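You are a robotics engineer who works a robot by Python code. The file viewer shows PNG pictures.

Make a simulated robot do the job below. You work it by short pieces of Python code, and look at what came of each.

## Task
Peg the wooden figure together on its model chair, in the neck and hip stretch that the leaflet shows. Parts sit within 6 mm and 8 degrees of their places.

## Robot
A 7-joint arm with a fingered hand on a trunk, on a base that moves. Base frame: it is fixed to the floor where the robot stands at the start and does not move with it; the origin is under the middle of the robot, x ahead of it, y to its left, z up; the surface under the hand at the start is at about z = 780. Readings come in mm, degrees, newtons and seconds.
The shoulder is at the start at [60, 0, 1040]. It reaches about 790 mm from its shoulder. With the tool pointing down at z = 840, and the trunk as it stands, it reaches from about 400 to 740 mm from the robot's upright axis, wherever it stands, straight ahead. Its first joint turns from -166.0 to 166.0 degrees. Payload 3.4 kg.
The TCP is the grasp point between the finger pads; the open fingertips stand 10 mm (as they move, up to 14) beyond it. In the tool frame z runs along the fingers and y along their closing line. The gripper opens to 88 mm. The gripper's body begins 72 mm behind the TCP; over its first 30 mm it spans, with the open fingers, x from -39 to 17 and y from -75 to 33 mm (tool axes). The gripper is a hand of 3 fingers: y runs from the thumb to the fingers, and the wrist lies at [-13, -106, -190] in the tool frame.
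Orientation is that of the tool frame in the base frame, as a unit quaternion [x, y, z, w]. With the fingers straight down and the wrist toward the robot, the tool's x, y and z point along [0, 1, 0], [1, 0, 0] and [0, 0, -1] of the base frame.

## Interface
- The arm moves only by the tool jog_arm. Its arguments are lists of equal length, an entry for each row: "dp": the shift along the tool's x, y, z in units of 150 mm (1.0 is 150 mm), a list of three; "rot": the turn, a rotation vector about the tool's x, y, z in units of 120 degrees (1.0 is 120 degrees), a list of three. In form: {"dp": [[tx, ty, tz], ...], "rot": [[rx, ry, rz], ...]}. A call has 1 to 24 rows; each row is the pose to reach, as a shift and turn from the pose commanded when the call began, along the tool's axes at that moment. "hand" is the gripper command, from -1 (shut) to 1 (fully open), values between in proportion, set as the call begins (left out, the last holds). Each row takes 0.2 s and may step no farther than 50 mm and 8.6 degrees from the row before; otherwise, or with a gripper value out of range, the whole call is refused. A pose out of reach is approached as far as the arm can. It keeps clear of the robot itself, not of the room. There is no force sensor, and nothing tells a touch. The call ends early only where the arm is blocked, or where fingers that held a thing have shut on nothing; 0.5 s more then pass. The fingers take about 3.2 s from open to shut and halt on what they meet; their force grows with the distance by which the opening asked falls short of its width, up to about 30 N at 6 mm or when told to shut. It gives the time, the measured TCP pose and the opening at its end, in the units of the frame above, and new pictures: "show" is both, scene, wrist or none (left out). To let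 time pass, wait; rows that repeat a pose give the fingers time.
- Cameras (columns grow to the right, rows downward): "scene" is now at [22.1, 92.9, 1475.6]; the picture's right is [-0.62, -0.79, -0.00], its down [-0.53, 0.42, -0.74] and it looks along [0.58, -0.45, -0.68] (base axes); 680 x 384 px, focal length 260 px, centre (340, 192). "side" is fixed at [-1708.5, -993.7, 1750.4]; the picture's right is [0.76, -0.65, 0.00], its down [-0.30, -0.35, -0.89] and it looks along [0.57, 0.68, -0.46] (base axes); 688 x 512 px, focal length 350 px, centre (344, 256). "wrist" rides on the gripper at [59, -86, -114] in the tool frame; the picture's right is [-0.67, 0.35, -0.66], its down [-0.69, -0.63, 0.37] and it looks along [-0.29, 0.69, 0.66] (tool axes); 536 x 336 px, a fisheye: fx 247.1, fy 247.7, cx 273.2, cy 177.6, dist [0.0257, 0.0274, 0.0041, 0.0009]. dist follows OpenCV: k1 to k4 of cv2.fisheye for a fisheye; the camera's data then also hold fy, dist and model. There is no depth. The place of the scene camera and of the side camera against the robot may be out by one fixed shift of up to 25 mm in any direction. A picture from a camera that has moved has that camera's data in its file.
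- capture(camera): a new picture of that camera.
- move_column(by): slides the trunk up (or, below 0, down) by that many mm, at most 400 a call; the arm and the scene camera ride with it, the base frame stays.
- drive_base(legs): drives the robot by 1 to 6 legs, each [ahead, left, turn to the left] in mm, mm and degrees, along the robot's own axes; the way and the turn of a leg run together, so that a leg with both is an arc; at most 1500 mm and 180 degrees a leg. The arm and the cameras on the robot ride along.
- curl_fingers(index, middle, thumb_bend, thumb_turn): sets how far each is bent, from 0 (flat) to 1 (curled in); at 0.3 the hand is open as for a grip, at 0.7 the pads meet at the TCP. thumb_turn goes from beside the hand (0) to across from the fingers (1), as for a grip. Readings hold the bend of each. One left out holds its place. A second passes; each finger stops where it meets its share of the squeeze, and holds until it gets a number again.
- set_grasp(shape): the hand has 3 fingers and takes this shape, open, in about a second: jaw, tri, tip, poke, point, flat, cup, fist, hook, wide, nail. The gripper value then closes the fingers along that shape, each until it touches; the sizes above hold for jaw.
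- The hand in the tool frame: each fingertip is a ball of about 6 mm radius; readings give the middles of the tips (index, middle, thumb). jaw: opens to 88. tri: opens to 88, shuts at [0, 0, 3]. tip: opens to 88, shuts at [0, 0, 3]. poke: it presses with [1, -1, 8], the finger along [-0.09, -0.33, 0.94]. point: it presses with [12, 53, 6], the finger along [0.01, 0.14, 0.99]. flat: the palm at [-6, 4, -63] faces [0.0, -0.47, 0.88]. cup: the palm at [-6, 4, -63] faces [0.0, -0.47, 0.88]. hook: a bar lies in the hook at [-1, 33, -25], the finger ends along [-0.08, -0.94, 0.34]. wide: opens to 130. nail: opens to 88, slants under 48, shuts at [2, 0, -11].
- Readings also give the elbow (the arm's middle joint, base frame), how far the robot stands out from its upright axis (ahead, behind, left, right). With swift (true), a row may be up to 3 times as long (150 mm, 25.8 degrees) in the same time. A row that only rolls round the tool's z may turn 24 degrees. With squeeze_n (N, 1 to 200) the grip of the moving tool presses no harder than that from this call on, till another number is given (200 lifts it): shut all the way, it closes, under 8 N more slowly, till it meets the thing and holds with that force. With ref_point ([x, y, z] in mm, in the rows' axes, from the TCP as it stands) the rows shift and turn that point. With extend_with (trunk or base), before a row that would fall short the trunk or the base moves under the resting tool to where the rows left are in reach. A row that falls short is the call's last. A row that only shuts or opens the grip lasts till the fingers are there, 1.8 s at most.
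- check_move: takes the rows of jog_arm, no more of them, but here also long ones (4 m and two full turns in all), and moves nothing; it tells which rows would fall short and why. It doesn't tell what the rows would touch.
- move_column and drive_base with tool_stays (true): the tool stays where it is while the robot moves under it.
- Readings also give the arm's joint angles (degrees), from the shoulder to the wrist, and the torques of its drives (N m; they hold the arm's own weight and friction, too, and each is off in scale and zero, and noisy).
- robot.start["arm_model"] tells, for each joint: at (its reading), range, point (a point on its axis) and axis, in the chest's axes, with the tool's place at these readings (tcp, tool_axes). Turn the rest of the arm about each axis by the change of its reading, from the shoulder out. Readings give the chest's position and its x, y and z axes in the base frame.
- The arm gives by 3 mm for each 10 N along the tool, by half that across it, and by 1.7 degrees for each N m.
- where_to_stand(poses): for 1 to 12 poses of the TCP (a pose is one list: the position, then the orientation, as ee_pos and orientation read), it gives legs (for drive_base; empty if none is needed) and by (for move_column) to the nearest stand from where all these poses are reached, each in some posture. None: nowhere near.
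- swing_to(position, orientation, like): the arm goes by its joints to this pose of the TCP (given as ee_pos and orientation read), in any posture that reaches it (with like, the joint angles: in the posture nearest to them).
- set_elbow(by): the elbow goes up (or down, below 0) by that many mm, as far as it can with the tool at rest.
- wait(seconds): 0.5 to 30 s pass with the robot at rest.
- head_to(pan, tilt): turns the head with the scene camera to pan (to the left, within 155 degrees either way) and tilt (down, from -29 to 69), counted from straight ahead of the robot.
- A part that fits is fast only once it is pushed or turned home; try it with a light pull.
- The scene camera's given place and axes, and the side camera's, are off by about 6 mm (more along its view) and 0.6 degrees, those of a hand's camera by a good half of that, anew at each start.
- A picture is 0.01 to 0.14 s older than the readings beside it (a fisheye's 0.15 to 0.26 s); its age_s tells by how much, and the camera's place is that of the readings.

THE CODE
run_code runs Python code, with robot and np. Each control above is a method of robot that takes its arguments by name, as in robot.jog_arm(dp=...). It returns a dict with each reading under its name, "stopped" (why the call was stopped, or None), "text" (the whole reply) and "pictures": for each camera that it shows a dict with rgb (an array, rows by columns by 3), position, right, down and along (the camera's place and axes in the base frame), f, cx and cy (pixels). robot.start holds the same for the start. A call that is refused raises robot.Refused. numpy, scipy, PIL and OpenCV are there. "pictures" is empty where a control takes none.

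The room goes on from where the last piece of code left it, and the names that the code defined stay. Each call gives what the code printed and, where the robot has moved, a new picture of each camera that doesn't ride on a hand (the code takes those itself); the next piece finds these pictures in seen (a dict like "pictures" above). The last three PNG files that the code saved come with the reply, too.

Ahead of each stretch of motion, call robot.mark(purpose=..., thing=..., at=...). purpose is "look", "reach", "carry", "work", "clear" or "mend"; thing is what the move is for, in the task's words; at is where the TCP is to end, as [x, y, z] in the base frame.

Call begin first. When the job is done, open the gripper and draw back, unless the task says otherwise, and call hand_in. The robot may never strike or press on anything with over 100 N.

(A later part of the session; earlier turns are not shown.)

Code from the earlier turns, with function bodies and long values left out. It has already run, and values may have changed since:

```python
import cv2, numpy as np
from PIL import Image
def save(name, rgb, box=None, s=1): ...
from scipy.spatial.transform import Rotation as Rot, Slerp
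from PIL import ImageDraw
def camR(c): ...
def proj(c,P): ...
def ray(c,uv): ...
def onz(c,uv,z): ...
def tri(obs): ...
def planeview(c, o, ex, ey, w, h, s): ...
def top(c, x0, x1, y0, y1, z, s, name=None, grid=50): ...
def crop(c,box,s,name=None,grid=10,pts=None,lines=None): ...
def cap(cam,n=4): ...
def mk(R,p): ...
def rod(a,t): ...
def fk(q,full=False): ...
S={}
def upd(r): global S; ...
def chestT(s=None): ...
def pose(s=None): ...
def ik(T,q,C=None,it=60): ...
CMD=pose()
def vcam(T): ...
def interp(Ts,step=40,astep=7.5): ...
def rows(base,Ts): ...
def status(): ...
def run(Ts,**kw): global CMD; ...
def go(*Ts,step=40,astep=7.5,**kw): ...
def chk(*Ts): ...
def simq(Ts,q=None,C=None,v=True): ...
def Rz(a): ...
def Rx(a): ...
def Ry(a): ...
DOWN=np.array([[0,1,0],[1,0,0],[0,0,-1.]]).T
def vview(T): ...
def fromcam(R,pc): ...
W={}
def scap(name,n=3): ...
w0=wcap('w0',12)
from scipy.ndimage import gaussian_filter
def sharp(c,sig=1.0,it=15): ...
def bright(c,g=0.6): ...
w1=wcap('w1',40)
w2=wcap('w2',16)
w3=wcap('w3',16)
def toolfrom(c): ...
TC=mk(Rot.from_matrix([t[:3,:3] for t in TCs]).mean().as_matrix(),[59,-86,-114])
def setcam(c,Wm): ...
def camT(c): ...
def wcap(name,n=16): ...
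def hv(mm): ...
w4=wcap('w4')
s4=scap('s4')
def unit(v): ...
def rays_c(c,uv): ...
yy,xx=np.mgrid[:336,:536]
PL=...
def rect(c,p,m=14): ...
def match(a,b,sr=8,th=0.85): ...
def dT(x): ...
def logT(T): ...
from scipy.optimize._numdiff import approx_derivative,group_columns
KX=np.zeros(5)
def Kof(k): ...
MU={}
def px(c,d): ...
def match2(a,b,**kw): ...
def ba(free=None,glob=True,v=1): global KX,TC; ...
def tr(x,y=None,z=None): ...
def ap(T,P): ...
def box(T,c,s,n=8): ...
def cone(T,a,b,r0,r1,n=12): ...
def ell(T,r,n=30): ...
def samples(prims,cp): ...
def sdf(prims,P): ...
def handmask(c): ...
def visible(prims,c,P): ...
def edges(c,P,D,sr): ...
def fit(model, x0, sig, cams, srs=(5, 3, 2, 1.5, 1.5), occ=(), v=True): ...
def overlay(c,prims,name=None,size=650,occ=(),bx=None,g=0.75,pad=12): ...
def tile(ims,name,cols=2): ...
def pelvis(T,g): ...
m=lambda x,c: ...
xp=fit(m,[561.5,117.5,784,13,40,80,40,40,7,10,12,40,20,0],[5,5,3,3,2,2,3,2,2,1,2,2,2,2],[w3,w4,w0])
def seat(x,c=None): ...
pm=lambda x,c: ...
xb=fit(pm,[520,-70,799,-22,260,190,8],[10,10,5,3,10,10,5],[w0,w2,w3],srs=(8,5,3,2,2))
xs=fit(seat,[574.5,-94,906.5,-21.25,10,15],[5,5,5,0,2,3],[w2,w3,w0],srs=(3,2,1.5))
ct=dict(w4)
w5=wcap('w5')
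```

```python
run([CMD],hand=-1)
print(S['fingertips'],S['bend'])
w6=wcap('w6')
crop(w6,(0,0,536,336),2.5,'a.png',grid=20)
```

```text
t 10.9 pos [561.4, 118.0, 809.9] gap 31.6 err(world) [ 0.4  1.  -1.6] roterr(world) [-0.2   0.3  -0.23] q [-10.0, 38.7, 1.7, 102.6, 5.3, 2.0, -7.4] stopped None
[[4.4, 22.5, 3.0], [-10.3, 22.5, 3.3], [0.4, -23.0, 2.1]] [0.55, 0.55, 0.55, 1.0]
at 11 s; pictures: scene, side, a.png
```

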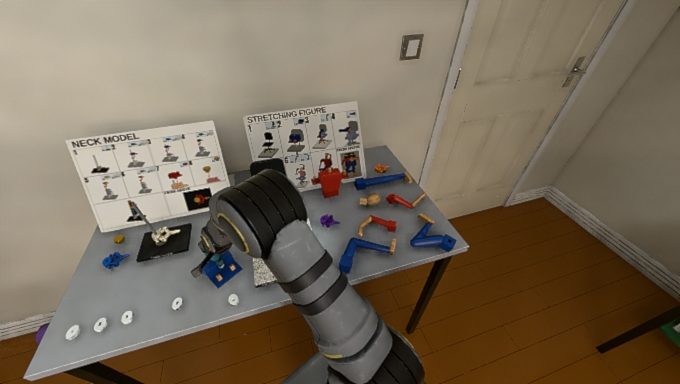

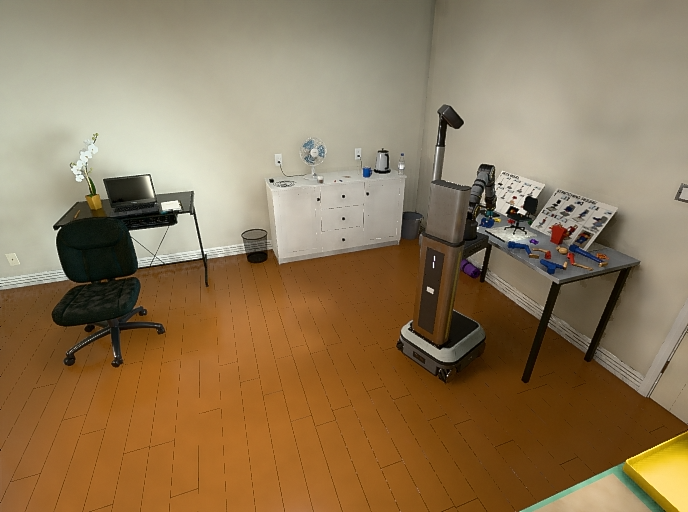

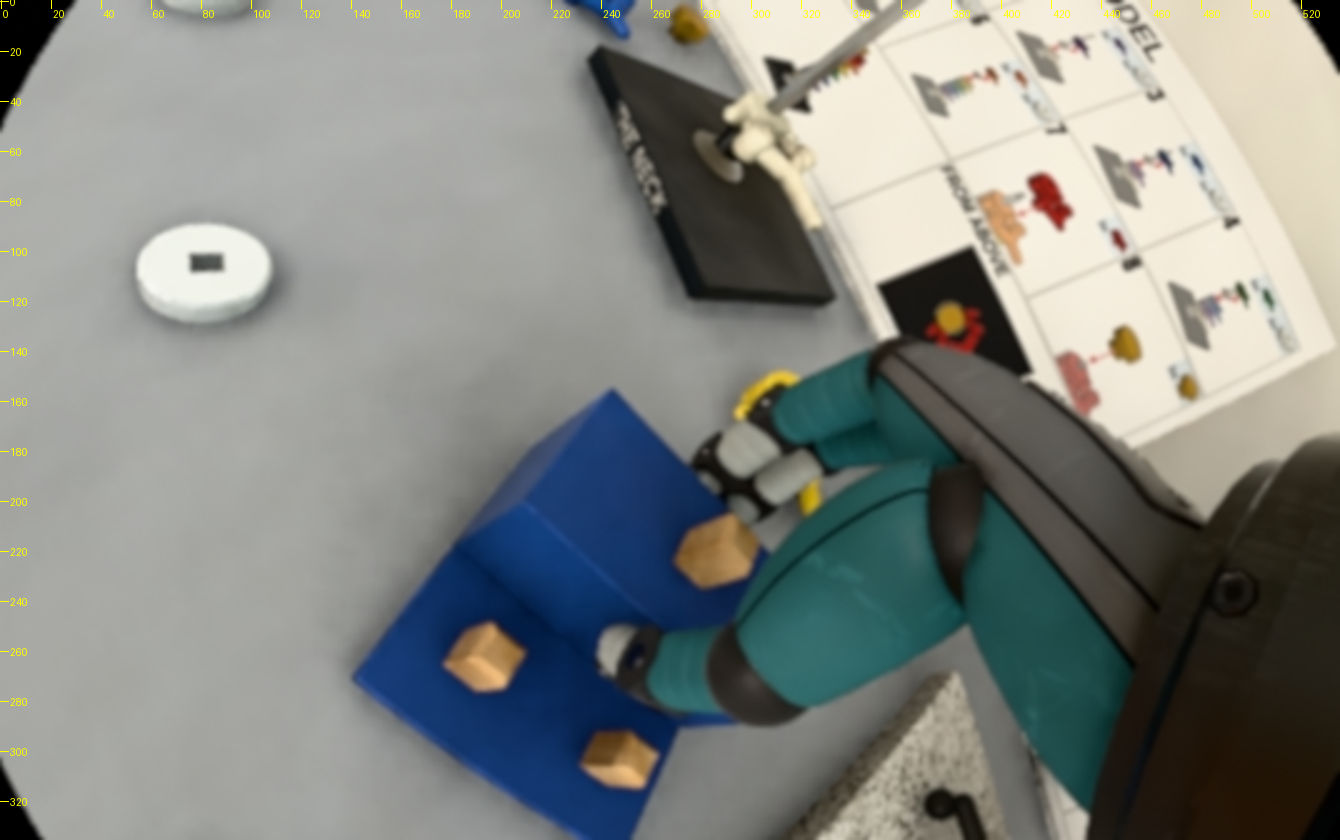

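```python
def loc(n,refs=None,v=1,sr0=12):
    c=W[n]; c.update(Kof(KX))
    if refs is None:
        o=[k for k in W if k!=n and not W[k].get('skip')]
        o.sort(key=lambda k:np.linalg.norm(W[k]['position']-c['position'])+200*np.linalg.norm(W[k]['along']-c['along']))
        refs=list(dict.fromkeys(KEY+o[:2]))
    refs=[k for k in refs if k!=n]
    for sr in(sr0,3):
        for k in refs: match2(k,n,sr=sr)
        ba([n],False,v=v if sr==3 else 0)
    if v: print('tool(vis)',toolfrom(c)[:3,3],'vis-cmd',toolfrom(c)[:3,3]-c['cmd'][:3,3])
KEY=['w0','w1','w2','w3','w4']
loc('w5'); loc('w6')
FY=-21.25; F0=mk(Rz(FY),xs[:3]); Fi=np.linalg.inv(F0)
def chair(x,c=None):
    return [box(F0,[x[0],0,-6],[x[1],x[2],12],20),box(F0@mk(Ry(x[5]),[x[3],0,x[4]]),[4,0,0],[8,x[6],x[7]],8)]
print(ap(Fi,tri([(w2,(248,110)),(w0,(234,88))])[0]),ap(Fi,tri([(w2,(185,38)),(w0,(212,54))])[0]),ap(Fi,tri([(w2,(321,42)),(w0,(262,57))])[0]))
xc=fit(chair,[-25,110,110,55,85,5,100,85],[10,10,10,15,10,10,10,10],[w0,w2,w3],srs=(10,8,5,3,2))
tile([overlay(c,chair(xc)) for c in [w0,w2,w3]],'a.png')
GP=[39.6,79.6,39.6,40.2,5,10.1,15,40.1,21.1,0]
def fitpose(mod,T,cams,sig=(3,3,3,3,3,3),**kw):
    x=fit(lambda x,c:mod(T@dT(x)),np.zeros(6),sig,cams,**kw); return T@dT(x)
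def show(T,F=None):
    D=T if F is None else np.linalg.inv(F)@T
    return np.round(D[:3,3],1).tolist(),np.round(Rot.from_matrix(D[:3,:3]).as_euler('xyz',degrees=True),1).tolist()
PEL=lambda T:pelvis(T,GP)
Tp5=fitpose(PEL,mk(Rz(xp[3]),xp[:3]),[w5]); Tp6=fitpose(PEL,Tp5,[w6]); print(show(Tp5),show(Tp6),show(Tp6,toolfrom(w6)))
overlay(w6,PEL(Tp6),'b.png',900)
```

```text
('w6', 'w5', 'L2') 134 0.69
w5 vis-read (world) [-0.3  1.   1.3] [0.01 0.05 0.12] n 404
sd [0.166 0.378 0.217 0.047 0.029 0.027]
tool(vis) [561.204 119.077 811.739] vis-cmd [0.204 2.077 0.239]
('w6', 'w5', 'plate') 14 0.45
('w4', 'w6', 'plate') 7 0.16
w6 vis-read (world) [-0.4  1.   0.3] [ 0.02 -0.03  0.16] n 616
sd [0.132 0.28  0.167 0.035 0.022 0.02 ]
tool(vis) [560.968 119.032 810.201] vis-cmd [-0.032  2.032 -1.299]
[ 53.199 -44.644  34.02 ] [67.418 54.08  19.586] [ 54.198 -41.066 119.437]
x [-21.1, 113.74, 113.25, 52.44, 81.35, 7.07, 99.33, 83.57] 
 sd [0.07, 0.14, 0.08, 0.32, 0.22, 0.77, 0.16, 0.43] med 0.58 n 420
x [0.12, -0.26, -0.56, -0.04, 0.02, 0.07] 
 sd [0.09, 0.06, 0.2, 0.13, 0.26, 0.08] med 0.25 n 164
x [0.32, -0.06, -0.13, 0.0, 0.47, -0.72] 
 sd [0.1, 0.06, 0.22, 0.13, 0.3, 0.08] med 0.26 n 157
([561.7, 117.1, 784.7], [-0.0, 0.0, 13.3]) ([562.0, 117.2, 784.6], [-0.0, 0.5, 12.6]) ([-2.0, 0.7, 25.6], [-179.9, -0.2, 90.6])
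at 11 s; pictures: a.png, b.png
```

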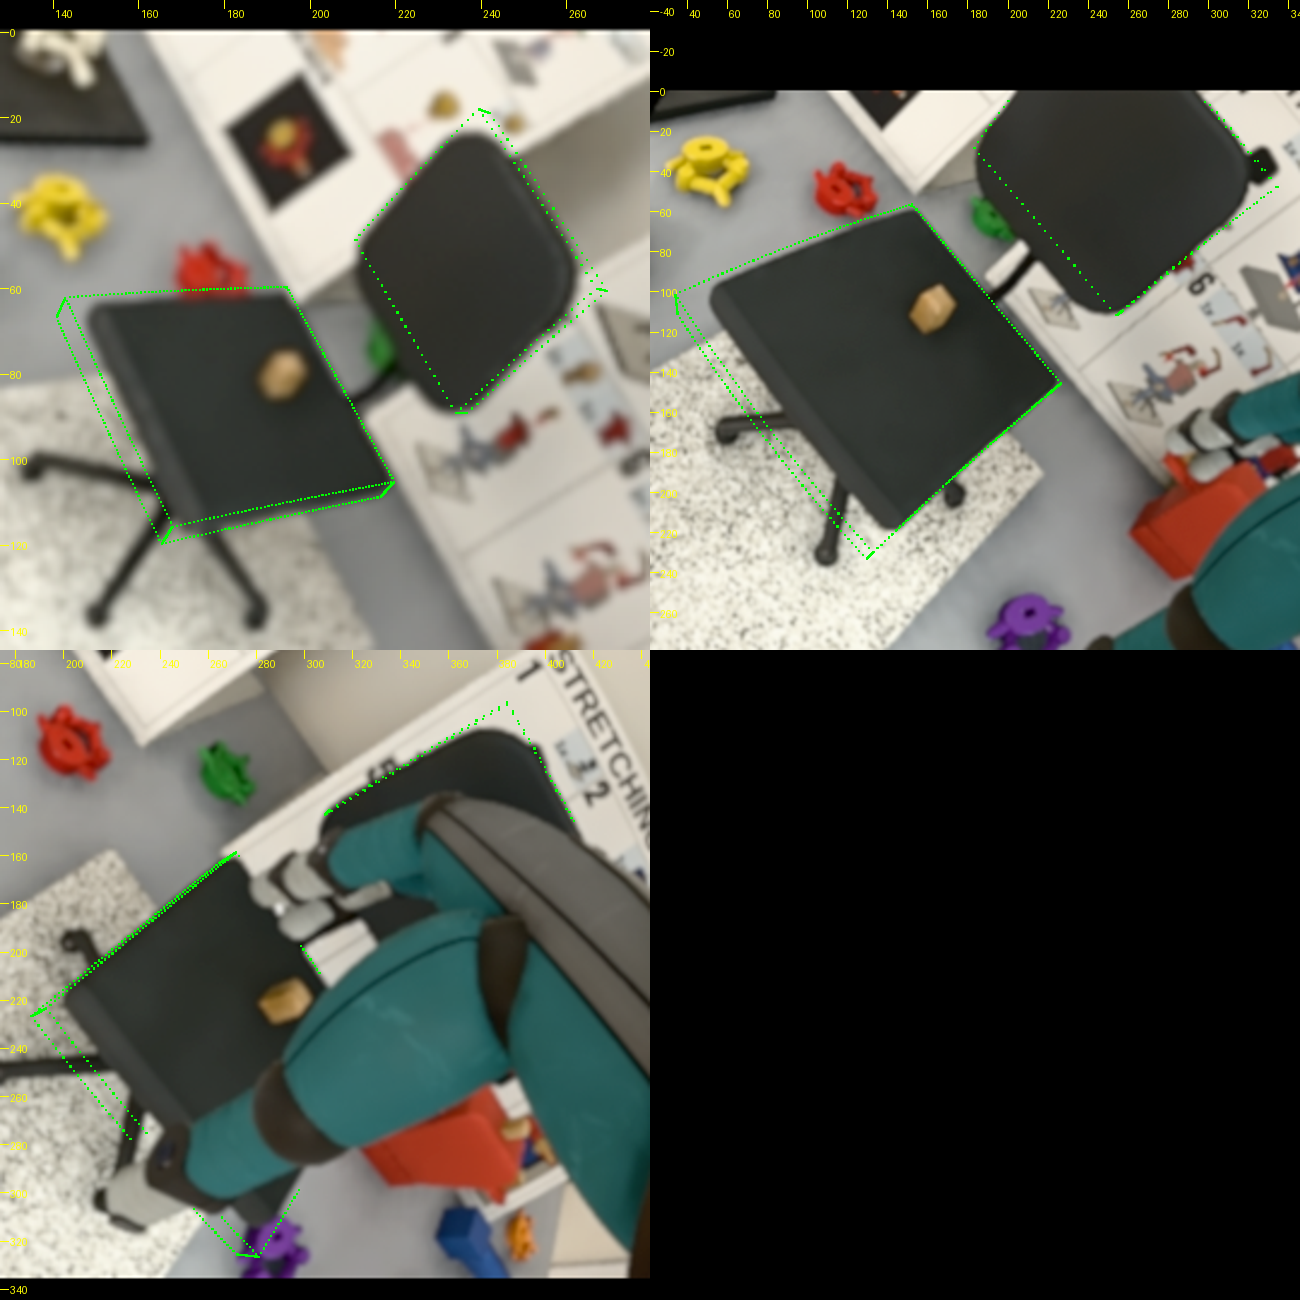

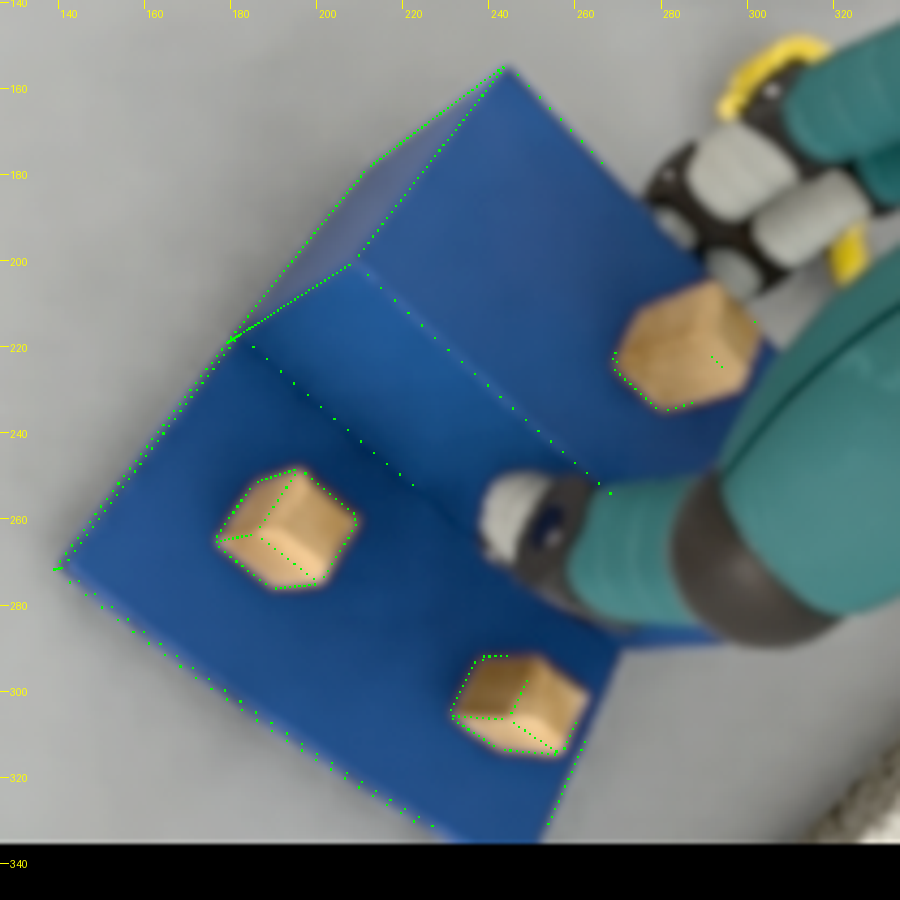

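```python
ct=dict(w6); setcam(ct,TC)
for uv in [(277,183),(284,186),(297,163),(305,168),(348,135),(352,150)]:
    d=ray(ct,uv); print(uv,[ct['position']+d*(x-ct['position'][0])/d[0] for x in (8,14)])
H=np.linalg.inv(toolfrom(w6))@Tp6
def toolfor(Tpart): return Tpart@np.linalg.inv(H)
Th=toolfor(F0@tr(-8,0,26)); print(show(Th))
robot.mark(purpose='carry',thing='hips of the wooden figure',at=toolfor(F0)[:3,3].tolist())
go(tr(0,0,25)@CMD,mk(Rz(5)@DOWN,[556,95,915]),mk(Rz(-6)@DOWN,[553,35,958]),Th,step=30)
w7=wcap('w7'); loc('w7')
Tp=fitpose(PEL,toolfrom(w7)@H,[w7]); print(show(Tp,F0),show(Tp,toolfrom(w7)))
crop(w7,(0,0,536,336),2.5,'a.png',grid=20)
crop(cap('side',2),(480,160,580,250),10,'b.png')
```

```text
(277, 183) [array([ 8.   , 28.702, -9.506]), array([ 14.   ,  15.531, -22.209])]
(284, 186) [array([  8.   ,  20.207, -20.143]), array([ 14.   ,   8.056, -31.569])]
(297, 163) [array([  8.   ,  42.16 , -22.296]), array([ 14.   ,  27.373, -33.464])]
(305, 168) [array([  8.   ,  29.237, -33.985]), array([ 14.   ,  16.002, -43.75 ])]
(348, 135) [array([  8.   ,  41.817, -62.991]), array([ 14.   ,  27.072, -69.274])]
(352, 150) [array([  8.   ,  22.187, -68.217]), array([ 14.   ,   9.798, -73.872])]
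([566.6, -89.2, 958.0], [179.8, 0.1, 69.4])
t 14.0 pos [568.5, -90.7, 959.0] gap 29.0 err(world) [ 1.9 -1.5  1. ] roterr(world) [-0.12  0.11 -0.24] q [-12.1, 22.2, -25.2, 99.0, 4.0, 24.3, 9.3] stopped None
('w0', 'w7', 'L2') 18 0.16
('w4', 'w7', 'plate') 7 0.15
w7 vis-read (world) [1.9 2.3 0.3] [0.1  0.01 0.42] n 306
sd [0.171 0.189 0.052 0.032 0.023 0.013]
tool(vis) [570.385 -88.38  959.309] vis-cmd [3.756 0.857 1.287]
x [-0.23, 0.24, 0.44, -0.27, -0.04, -0.07] 
 sd [0.09, 0.07, 0.23, 0.12, 0.28, 0.09] med 0.35 n 143
([-5.1, 2.4, 27.7], [-0.3, 0.1, 0.1]) ([-1.8, 0.5, 25.2], [179.8, -0.1, 90.7])
at 14 s; pictures: scene, side, a.png, b.png
```

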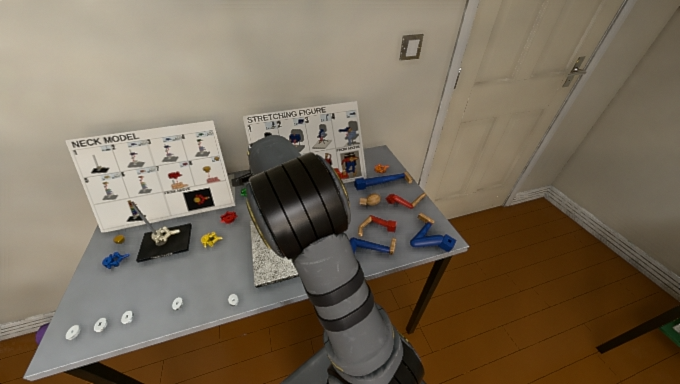

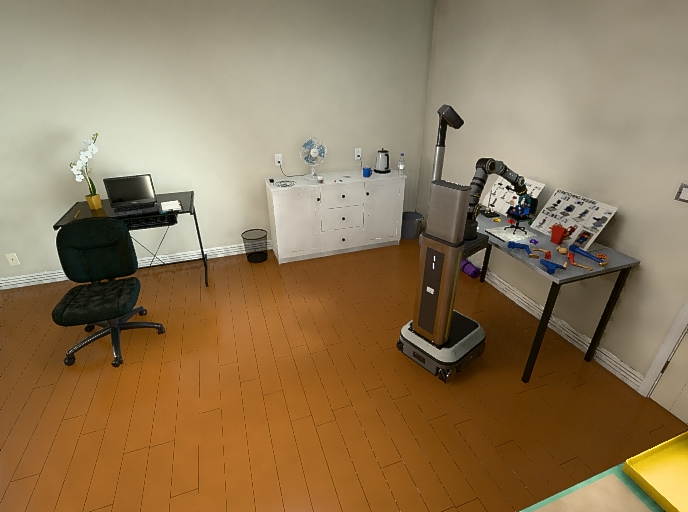

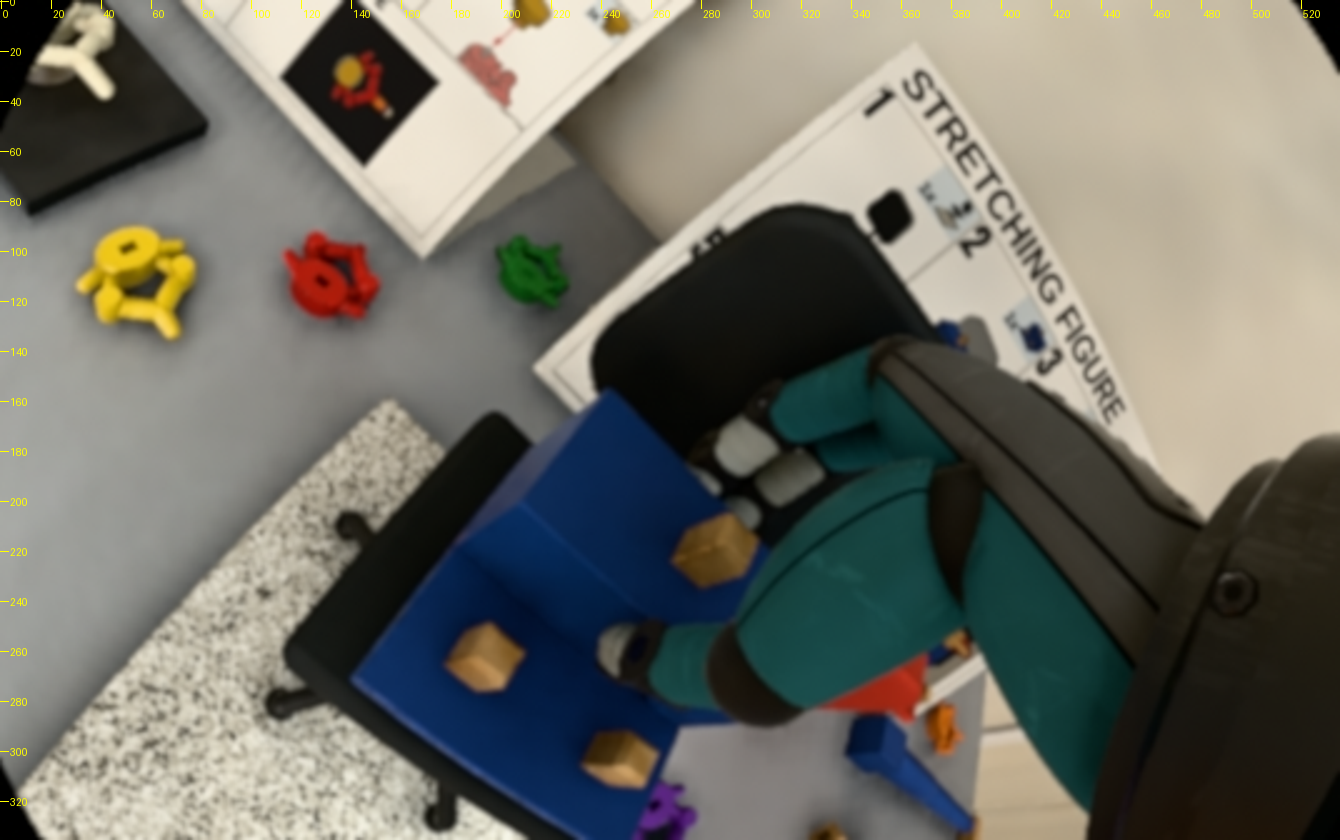

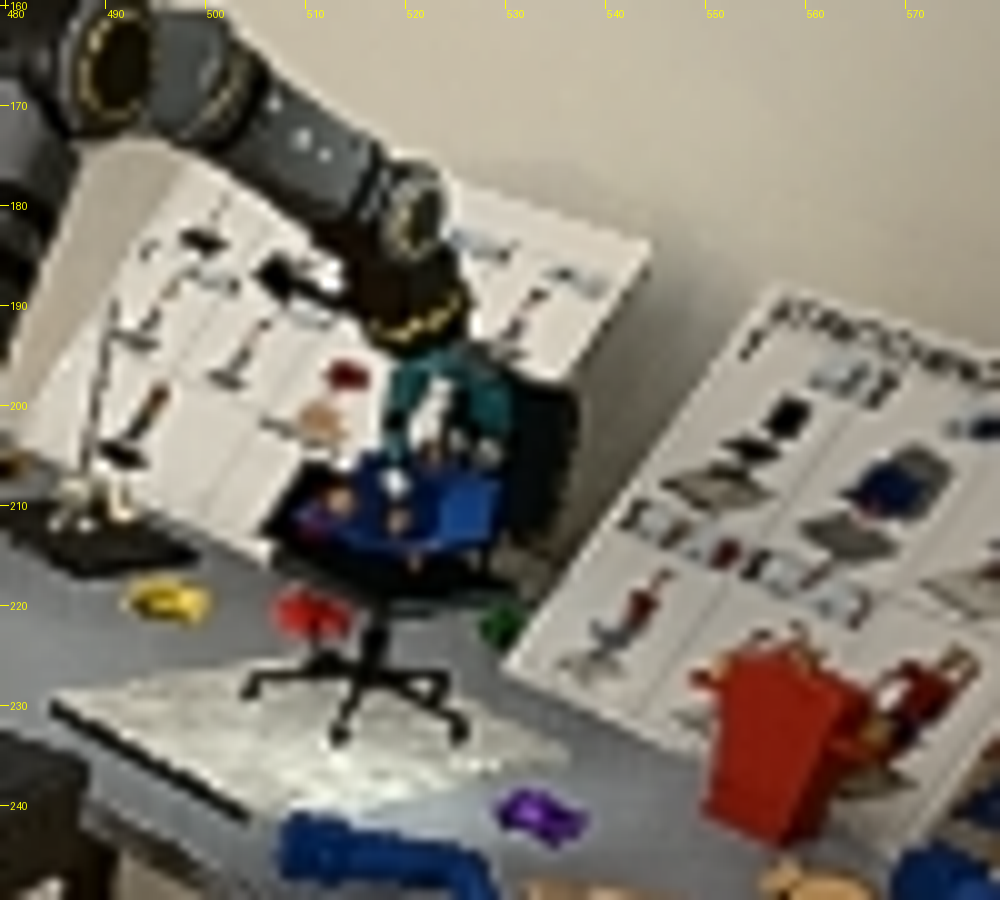

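```python
def meas(n,mod,F=None,occ=(),sig=(3,3,3,3,3,3),srs=(4,3,2,1.5),upH=True):
    global H,Tp
    c=wcap(n); loc(n,v=0); Tp=fitpose(mod,toolfrom(c)@H,[c],sig=sig,occ=occ,srs=srs)
    Hn=np.linalg.inv(toolfrom(c))@Tp
    print('PART in goal frame',show(Tp,F0 if F is None else F),'in hand',show(Hn),'vis-cmd',np.round(F0[:3,:3].T@(toolfrom(c)[:3,3]-CMD[:3,3]),1),'nm',sum(len(MU[k][0]) for k in MU if n in k[:2]),'tq',S['joint torques'])
    if upH: H=Hn
    return c
def corr(Tgoal): return Tgoal@np.linalg.inv(Tp)@CMD
go(corr(F0@tr(0,0,18)),step=6)
w8=meas('w8',PEL)
```

```text
t 15.0 pos [570.2, -92.9, 949.3] gap 28.3 err(world) [-0.2  0.5  1. ] roterr(world) [-0.16 -0.25 -0.14] q [-10.6, 23.5, -24.1, 99.4, 5.3, 22.1, 8.2] stopped None
x [-0.49, 0.46, 0.35, 0.05, 0.1, -0.34] 
 sd [0.09, 0.07, 0.24, 0.12, 0.32, 0.09] med 0.31 n 138
PART in goal frame ([-2.4, 0.3, 17.8], [0.3, -0.2, -0.6]) in hand ([-1.6, 0.2, 25.3], [-179.9, -0.3, 91.0]) vis-cmd [0.9 2.3 1.2] nm 423 tq [1.02, -7.08, -1.95, -8.49, 0.0, -0.84, 0.01]
at 15 s; pictures: scene, side
```

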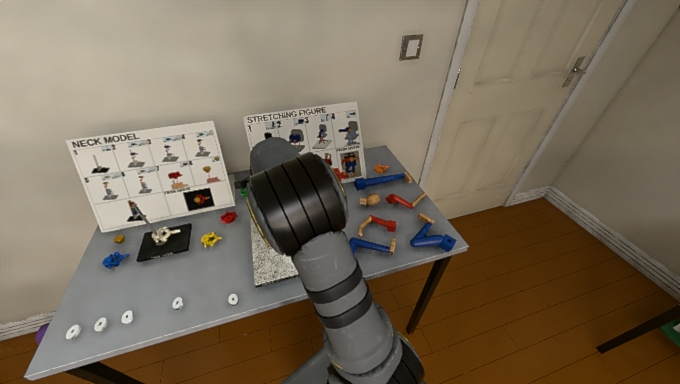

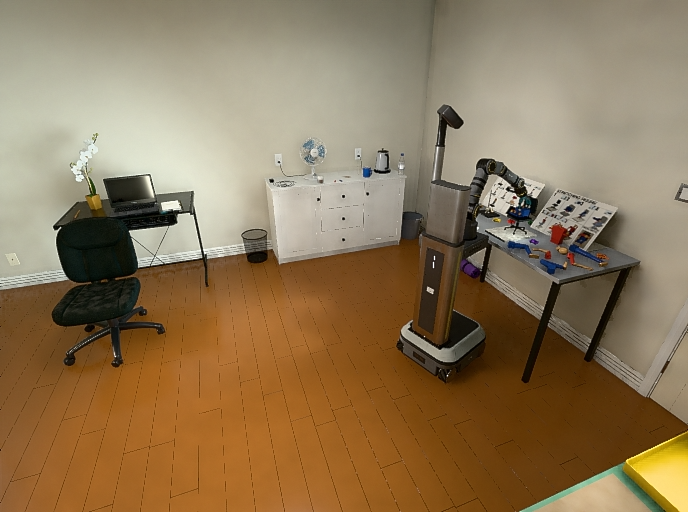

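```python
go(corr(F0@tr(0,0,17)),corr(F0@tr(0,0,9)),step=3)
w9=meas('w9',PEL)
overlay(w9,PEL(Tp),'a.png',800)
```

```text
t 16.2 pos [573.5, -94.7, 941.8] gap 27.6 err(world) [ 0.9 -0.2  2.3] roterr(world) [-0.46 -0.8  -0.39] q [-10.2, 24.5, -23.6, 99.5, 5.5, 20.6, 7.7] stopped None
x [0.43, 1.36, 1.56, 2.42, -1.52, 0.92] 
 sd [0.08, 0.07, 0.27, 0.15, 0.35, 0.09] med 0.38 n 131
PART in goal frame ([-0.5, 1.3, 14.1], [2.3, -2.0, 0.6]) in hand ([-0.2, 0.7, 23.7], [-177.5, 1.3, 90.1]) vis-cmd [-0.2  2.3  4.6] nm 496 tq [0.52, -5.35, -1.11, -6.15, 0.0, -0.26, -0.04]
at 16 s; pictures: scene, side, a.png
```

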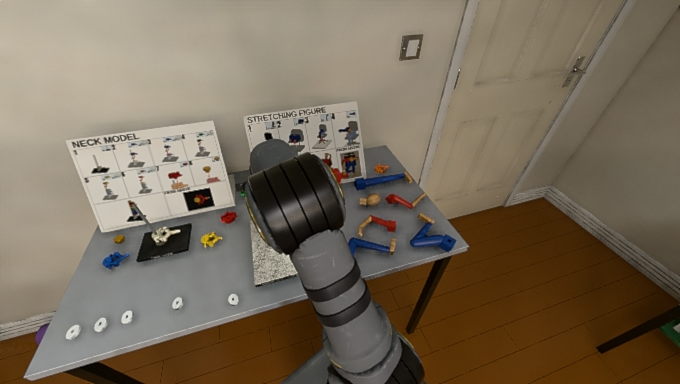

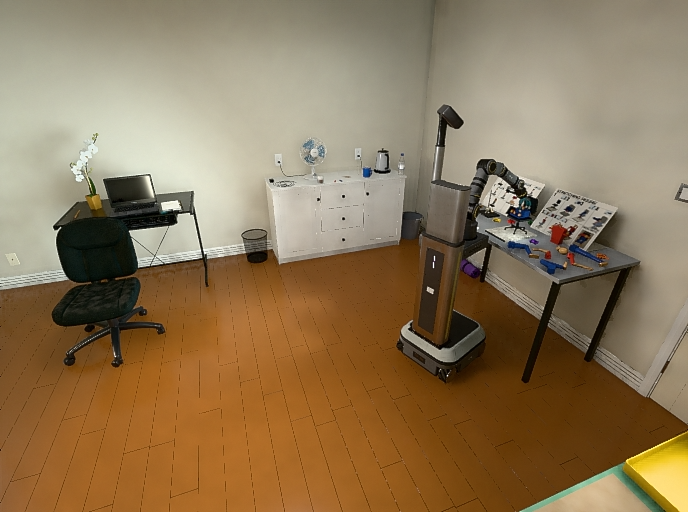

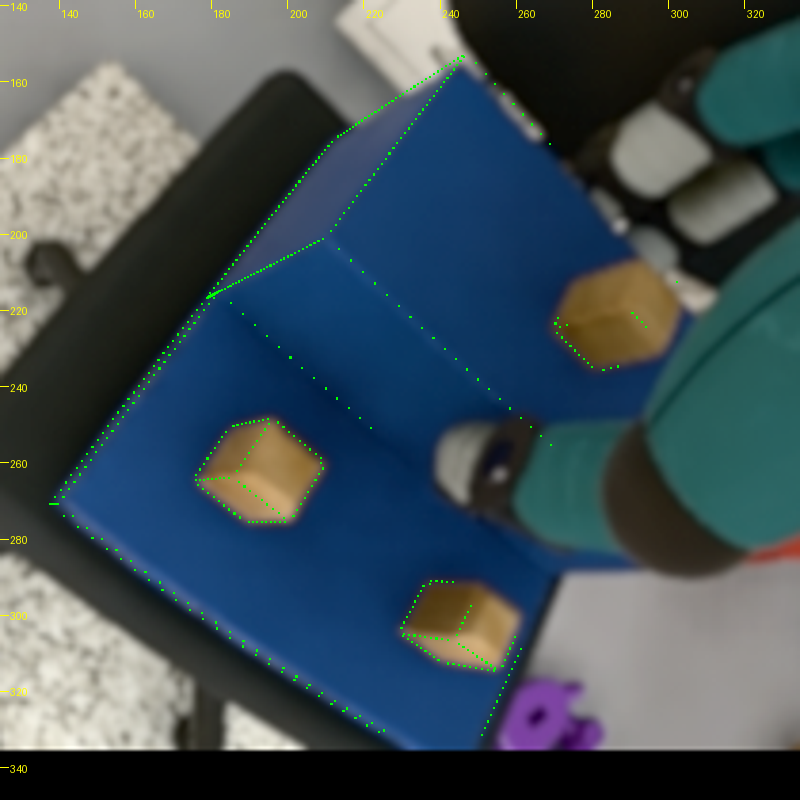

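```python
for k in list(MU):
    if k[:2]==('w6','w5'): MU.pop(k)
ba(v=1)
def refitF0():
    global xs,xb,F0,Fi
    xb=fit(pm,xb,[10,10,5,3,10,10,0],[w0,w2,w3],srs=(4,3,2),v=False)
    p=tri([(w3,(292,220)),(w2,(162.3,108.3))])[0]
    xs=fit(seat,[p[0],p[1],p[2]-7.5,xb[3],10,15],[5,5,5,0,2,3],[w2,w3,w0],srs=(3,2,1.5)); F0=mk(Rz(xb[3]),xs[:3]); Fi=np.linalg.inv(F0); print(xb,ap(Fi,xb[:3]))
refitF0()
for c in [w7,w8,w9]:
    T=fitpose(PEL,toolfrom(c)@H,[c],v=False); print(show(T,F0),c['S']['fingertips'],c['S']['bend'],c['S']['joint torques'])
tile([crop(sharp(w2),(280,285,335,336),12),crop(s4,(432,228,462,256),22),crop(sharp(w5),(170,245,215,285),14),crop(sharp(w1),(120,212,155,247),18)],'a.png')
```

```text
('w0', 'w7', 'L2') 18 0.16
('w0', 'w8', 'L2') 17 0.16
('w0', 'w9', 'L2') 15 0.36
('w3', 'w9', 'L2') 16 0.52
('w4', 'w9', 'plate') 5 0.18
('w8', 'w9', 'L2') 16 0.57
('w7', 'w9', 'L2') 16 0.57
w0 vis-read (world) [-0.2  0.8  0.3] [ 0.01  0.08 -0.2 ] n 834
w1 vis-read (world) [-2.1  1.2  0.7] [0.12 0.47 0.29] n 167
w2 vis-read (world) [ 1.9 -4.7 -0.9] [-0.25 -0.48 -0.3 ] n 556
w3 vis-read (world) [-0.2 -0.4 -0.6] [0.03 0.01 0.  ] n 695
w4 vis-read (world) [-0.5  0.4 -0.9] [-0.01 -0.06 -0.01] n 427
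w5 vis-read (world) [-0.1  0.2  0.7] [-0.    0.02 -0.02] n 467
w6 vis-read (world) [-0.1  0.1 -0.3] [ 0.02 -0.05  0.04] n 468
w7 vis-read (world) [ 1.1  1.1 -0.3] [ 0.05 -0.05  0.38] n 544
w8 vis-read (world) [ 1.2  0.1 -0.5] [-0.02 -0.02 -0.06] n 542
w9 vis-read (world) [-0.9  1.2  1.8] [ 0.06  0.12 -0.07] n 496
TC [  58.926  -84.331 -115.733] [ 1.767 -1.634  0.036 -0.08   0.141 -0.472] sd [2.256 1.892 2.35  0.167 0.144 0.136] plate z 800.0768770160317 K [ 0.806  0.016  1.132  0.365 -0.246] [0.6   0.139 0.742 0.661 0.112]
x [571.27, -93.62, 906.21, -21.16, 10.38, 14.77] 
 sd [0.16, 0.07, 0.24, 0.11, 0.24] med 0.16 n 87
[517.945 -73.071 799.441 -21.163 260.262 189.426   0.599] [ -57.147   -0.093 -106.773]
([-4.9, 2.2, 27.3], [-0.4, -0.1, -0.0]) [[4.9, 23.1, 2.8], [-10.3, 22.5, 3.3], [0.4, -23.0, 2.1]] [0.55, 0.55, 0.55, 1.0] [0.1, -6.94, -1.37, -8.2, -0.04, -0.32, -0.02]
([-2.1, 0.2, 17.3], [0.3, -0.4, -0.6]) [[6.1, 22.1, 3.1], [-10.3, 22.5, 3.3], [0.4, -23.0, 2.1]] [0.55, 0.55, 0.55, 1.0] [1.02, -7.08, -1.95, -8.49, 0.0, -0.84, 0.01]
([-0.5, 1.0, 12.3], [2.5, 1.7, -0.6]) [[4.9, 23.2, 2.7], [-9.4, 23.7, 3.5], [0.4, -23.0, 2.1]] [0.55, 0.54, 0.55, 1.0] [0.52, -5.35, -1.11, -6.15, 0.0, -0.26, -0.04]
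at 16 s; pictures: a.png
```

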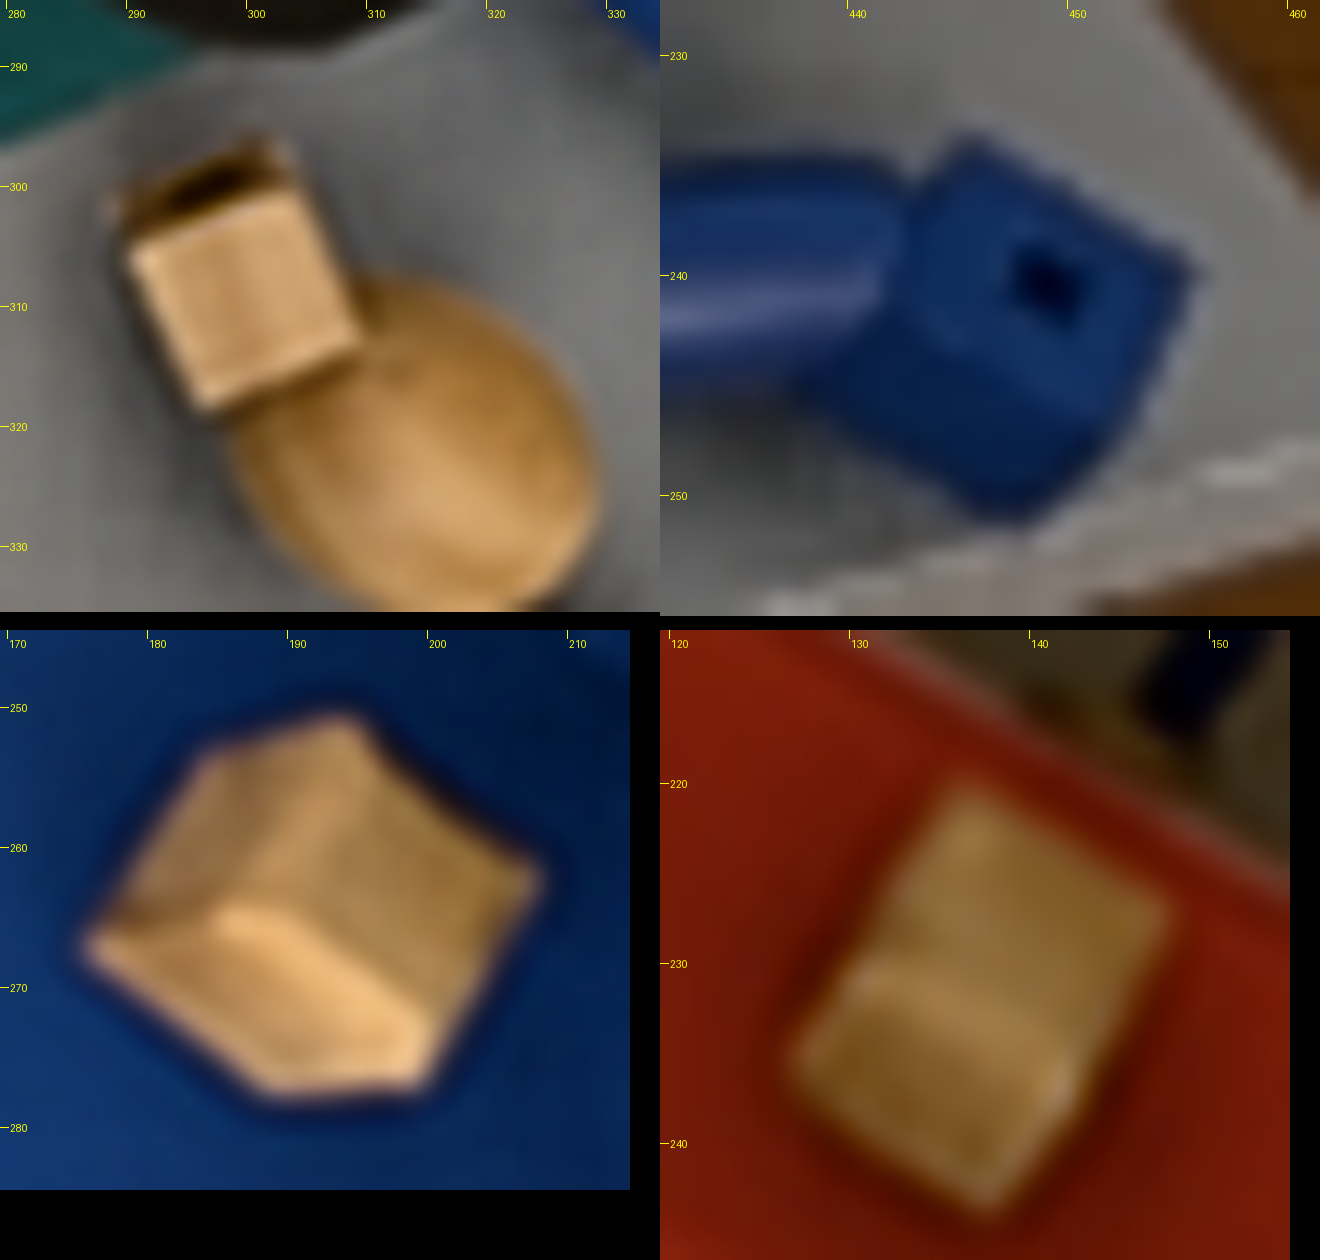

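```python
from scipy.spatial import ConvexHull
_samples=samples; _sdf=sdf
def loft(T,secs,n=3,rings=(0,-1)):
    # secs: (z, x0,x1,y0,y1)
    V=np.array([[x,y,s[0]] for s in secs for x,y in [(s[1],s[3]),(s[2],s[3]),(s[2],s[4]),(s[1],s[4])]],float); E=[]
    for k in range(len(secs)):
        for i in range(4):
            if k in rings or k-len(secs) in rings: E.append((4*k+i,4*k+(i+1)%4))
            if k: E.append((4*k-4+i,4*k+i))
    return ('poly',ap(T,V),np.array(E),n)
PG=[10.6,8.6,10,15.5]
def peg(T,p,g=None,n=3):
    a,b,h1,h=PG if g is None else g; a/=2;b/=2
    return loft(T@tr(p),[(0,-a,a,-a,a),(h1,-a,a,-a,a),(h,-b,b,-b,b)],n)
def samples(prims,cp):
    Ps=[];Ds=[]
    for p in prims:
        n=p[-1]
        if n==0: continue
        if p[0]=='poly':
            A=p[1][p[2][:,0]];B=p[1][p[2][:,1]]; t=np.linspace(0,1,n+2)[1:-1]; d=B-A
            Ps.append((A[:,None]+d[:,None]*t[None,:,None]).reshape(-1,3)); Ds.append(np.repeat(d/np.linalg.norm(d,axis=1)[:,None],n,0))
        else:
            P,D=_samples([p],cp); Ps.append(P); Ds.append(D)
    return np.vstack(Ps),np.vstack(Ds)
def sdf(prims,P):
    out=_sdf([p for p in prims if p[0]!='poly'],P)
    for p in prims:
        if p[0]=='poly':
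            e=np.unique(np.round(ConvexHull(p[1]).equations,6),axis=0); out=np.minimum(out,(P@e[:,:3].T+e[:,3]).max(-1))
    return out
_edges=edges; LUM=0.15
def edges(c,P,D,sr):
    im=c['rgb'].astype(np.float32)/np.array([1.02,1,0.96],np.float32); l=im.mean(2,keepdims=True)
    return _edges(dict(c,rgb=2*(im-l+LUM*l)),P,D,sr)
def handmask(c):
    m=np.zeros(c['rgb'].shape[:2],np.uint8)
    if c.get('model')!='fisheye': return m
    if 'hm' in c: return c['hm']|c.get('mask',m)
    cv2.fillPoly(m,[np.array([(294,250),(303,229),(326,197),(322,175),(310,150),(355,133),(412,149),(480,203),(536,168),(536,336),(436,336),(383,255),(315,288)])],1)
    ct=dict(Kof(KX)); setcam(ct,TC)
    for tip,root,r in zip(c['S']['fingertips'],[(315,162),(330,178),(290,272)],[9,9,14]):
        u=proj(ct,np.array(tip)); u=u+7*unit(np.array(root)-u); cv2.line(m,tuple(int(a) for a in u),root,1,2*r)
    a=c['rgb'].astype(float); teal=(a[...,1]>a[...,0]*1.3+8)&(a[...,1]>a[...,2]*0.85)&(xx>240)&(yy>130)
    m|=cv2.dilate(teal.astype(np.uint8),np.ones((5,5),np.uint8))
    m[np.hypot(xx-273,yy-177)>292]=1; c['hm']=m
    return m|c.get('mask',m)
def pelvis(T,g,pg=None):
    d,w,h,pl,pt,lx,ly=g
    return [box(T,[0,0,h/2],[d,w,h],14),box(T,[-d/2-pl/2,0,pt/2],[pl,w,pt],10),peg(T,[0,0,h],pg),peg(T,[-lx,ly,pt],pg),peg(T,[-lx,-ly,pt],pg)]
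m=lambda x,c: pelvis(mk(Rz(x[3]),x[:3]),x[4:11],x[11:])
xp=fit(m,[558.5,117.5,785,13.3,40,80,40,40,5,40,21]+PG,[5,5,3,3,1,1,1,1,1,1,1,1,1,2,1],[w3,w4,w5])
GP=list(xp[4:11]); PG=list(xp[11:])
def seat(x,c=None): return [peg(mk(Rz(x[3]),x[:3]),[0,0,0],None,4)]
xs=fit(seat,xs[:4],[5,5,5,0],[w2,w3,w0],srs=(3,2,1.5)); F0=mk(Rz(xs[3]),xs[:3]); Fi=np.linalg.inv(F0)
Ts=[]
for c in [w7,w8,w9]:
    T=fitpose(PEL,toolfrom(c)@H,[c]); print(show(T,F0),show(T,toolfrom(c))); Ts.append(T)
tile([overlay(w5,m(xp,0)),overlay(w8,PEL(Ts[1])),overlay(w9,PEL(Ts[2])),overlay(w2,seat(xs))],'a.png')
def platemove(n,ref='w8'):
    # pose from leaflets only, then shift of the plate seen from it
    c=W[n]; old=camT(c); sv={k:MU.pop(k) for k in list(MU) if n in k[:2] and k[2]=='plate'}
    ba([n],False,v=1); MU.update(sv); z=PL['plate']['o'][2]
    for k,(ua,ub) in sv.items():
        d=np.array([onz(W[k[1]],b,z)-onz(W[k[0]],a,z) for a,b in zip(ua,ub)]); print(k,len(d),np.median(d,0)@F0[:3,:3])
    print('cam diff',(c['position']-old[:3,3])@F0[:3,:3]); setcam(c,old)
platemove('w9'); platemove('w8')
```

```text
x [558.34, 116.97, 786.68, 13.25, 38.73, 78.89, 37.73, 39.97, 3.25, 39.94, 21.1, 9.96, 11.83, 10.77, 13.35] 
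 sd [0.07, 0.03, 0.32, 0.05, 0.15, 0.06, 0.33, 0.1, 0.33, 0.09, 0.05, 0.07, 0.14, 0.46, 0.17] med 0.24 n 633
x [571.11, -93.65, 906.21, -21.16] 
 sd [0.15, 0.08, 0.18] med 0.31 n 99
x [-3.58, 0.23, 1.61, -2.59, 1.29, -0.1] 
 sd [0.08, 0.07, 0.15, 0.11, 0.22, 0.08] med 0.24 n 191
([-5.7, 3.1, 30.3], [-0.2, -0.1, 0.5]) ([-0.0, -2.9, 22.2], [180.0, -0.0, 90.1])
x [-3.81, 0.48, 1.52, -2.18, 1.53, -0.41] 
 sd [0.08, 0.07, 0.15, 0.11, 0.23, 0.08] med 0.37 n 188
([-3.0, 1.1, 20.4], [0.5, -0.3, -0.2]) ([0.2, -3.1, 22.2], [-179.6, -0.3, 90.4])
x [-3.63, 1.7, 1.36, 0.58, 1.46, 0.39] 
 sd [0.08, 0.07, 0.18, 0.15, 0.24, 0.08] med 0.48 n 187
([-1.3, 2.0, 15.0], [2.9, -0.6, 1.0]) ([1.4, -2.9, 22.3], [-176.9, -0.2, 89.6])
('w0', 'w9', 'L2') 15 0.16
w9 vis-read (world) [0.3 0.5 0.7] [ 0.06 -0.1  -0.06] n 282
sd [0.406 0.473 0.286 0.088 0.049 0.029]
('w0', 'w9', 'plate') 31 [ 1.996 -0.102  0.   ]
('w2', 'w9', 'plate') 26 [ 1.943 -0.097  0.   ]
('w3', 'w9', 'plate') 50 [ 1.918 -0.047  0.   ]
('w4', 'w9', 'plate') 5 [1.782 0.141 0.   ]
('w8', 'w9', 'plate') 51 [ 1.927 -0.06   0.   ]
('w7', 'w9', 'plate') 51 [ 1.924 -0.051  0.   ]
cam diff [ 0.998 -0.408 -1.352]
('w8', 'w9', 'L2') 16 0.53
w8 vis-read (world) [ 1.1  0.4 -0.4] [-0.03  0.01 -0.1 ] n 315
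sd [0.405 0.49  0.29  0.089 0.049 0.028]
('w0', 'w8', 'plate') 34 [-0.213  0.35   0.   ]
('w2', 'w8', 'plate') 28 [-0.202  0.302  0.   ]
('w3', 'w8', 'plate') 53 [-0.208  0.285  0.   ]
('w4', 'w8', 'plate') 5 [-0.13   0.226  0.   ]
('w7', 'w8', 'plate') 56 [-0.187  0.293  0.   ]
('w8', 'w9', 'plate') 51 [ 0.29  -0.213  0.   ]
cam diff [-0.126  0.392  0.079]
at 16 s; pictures: a.png
```

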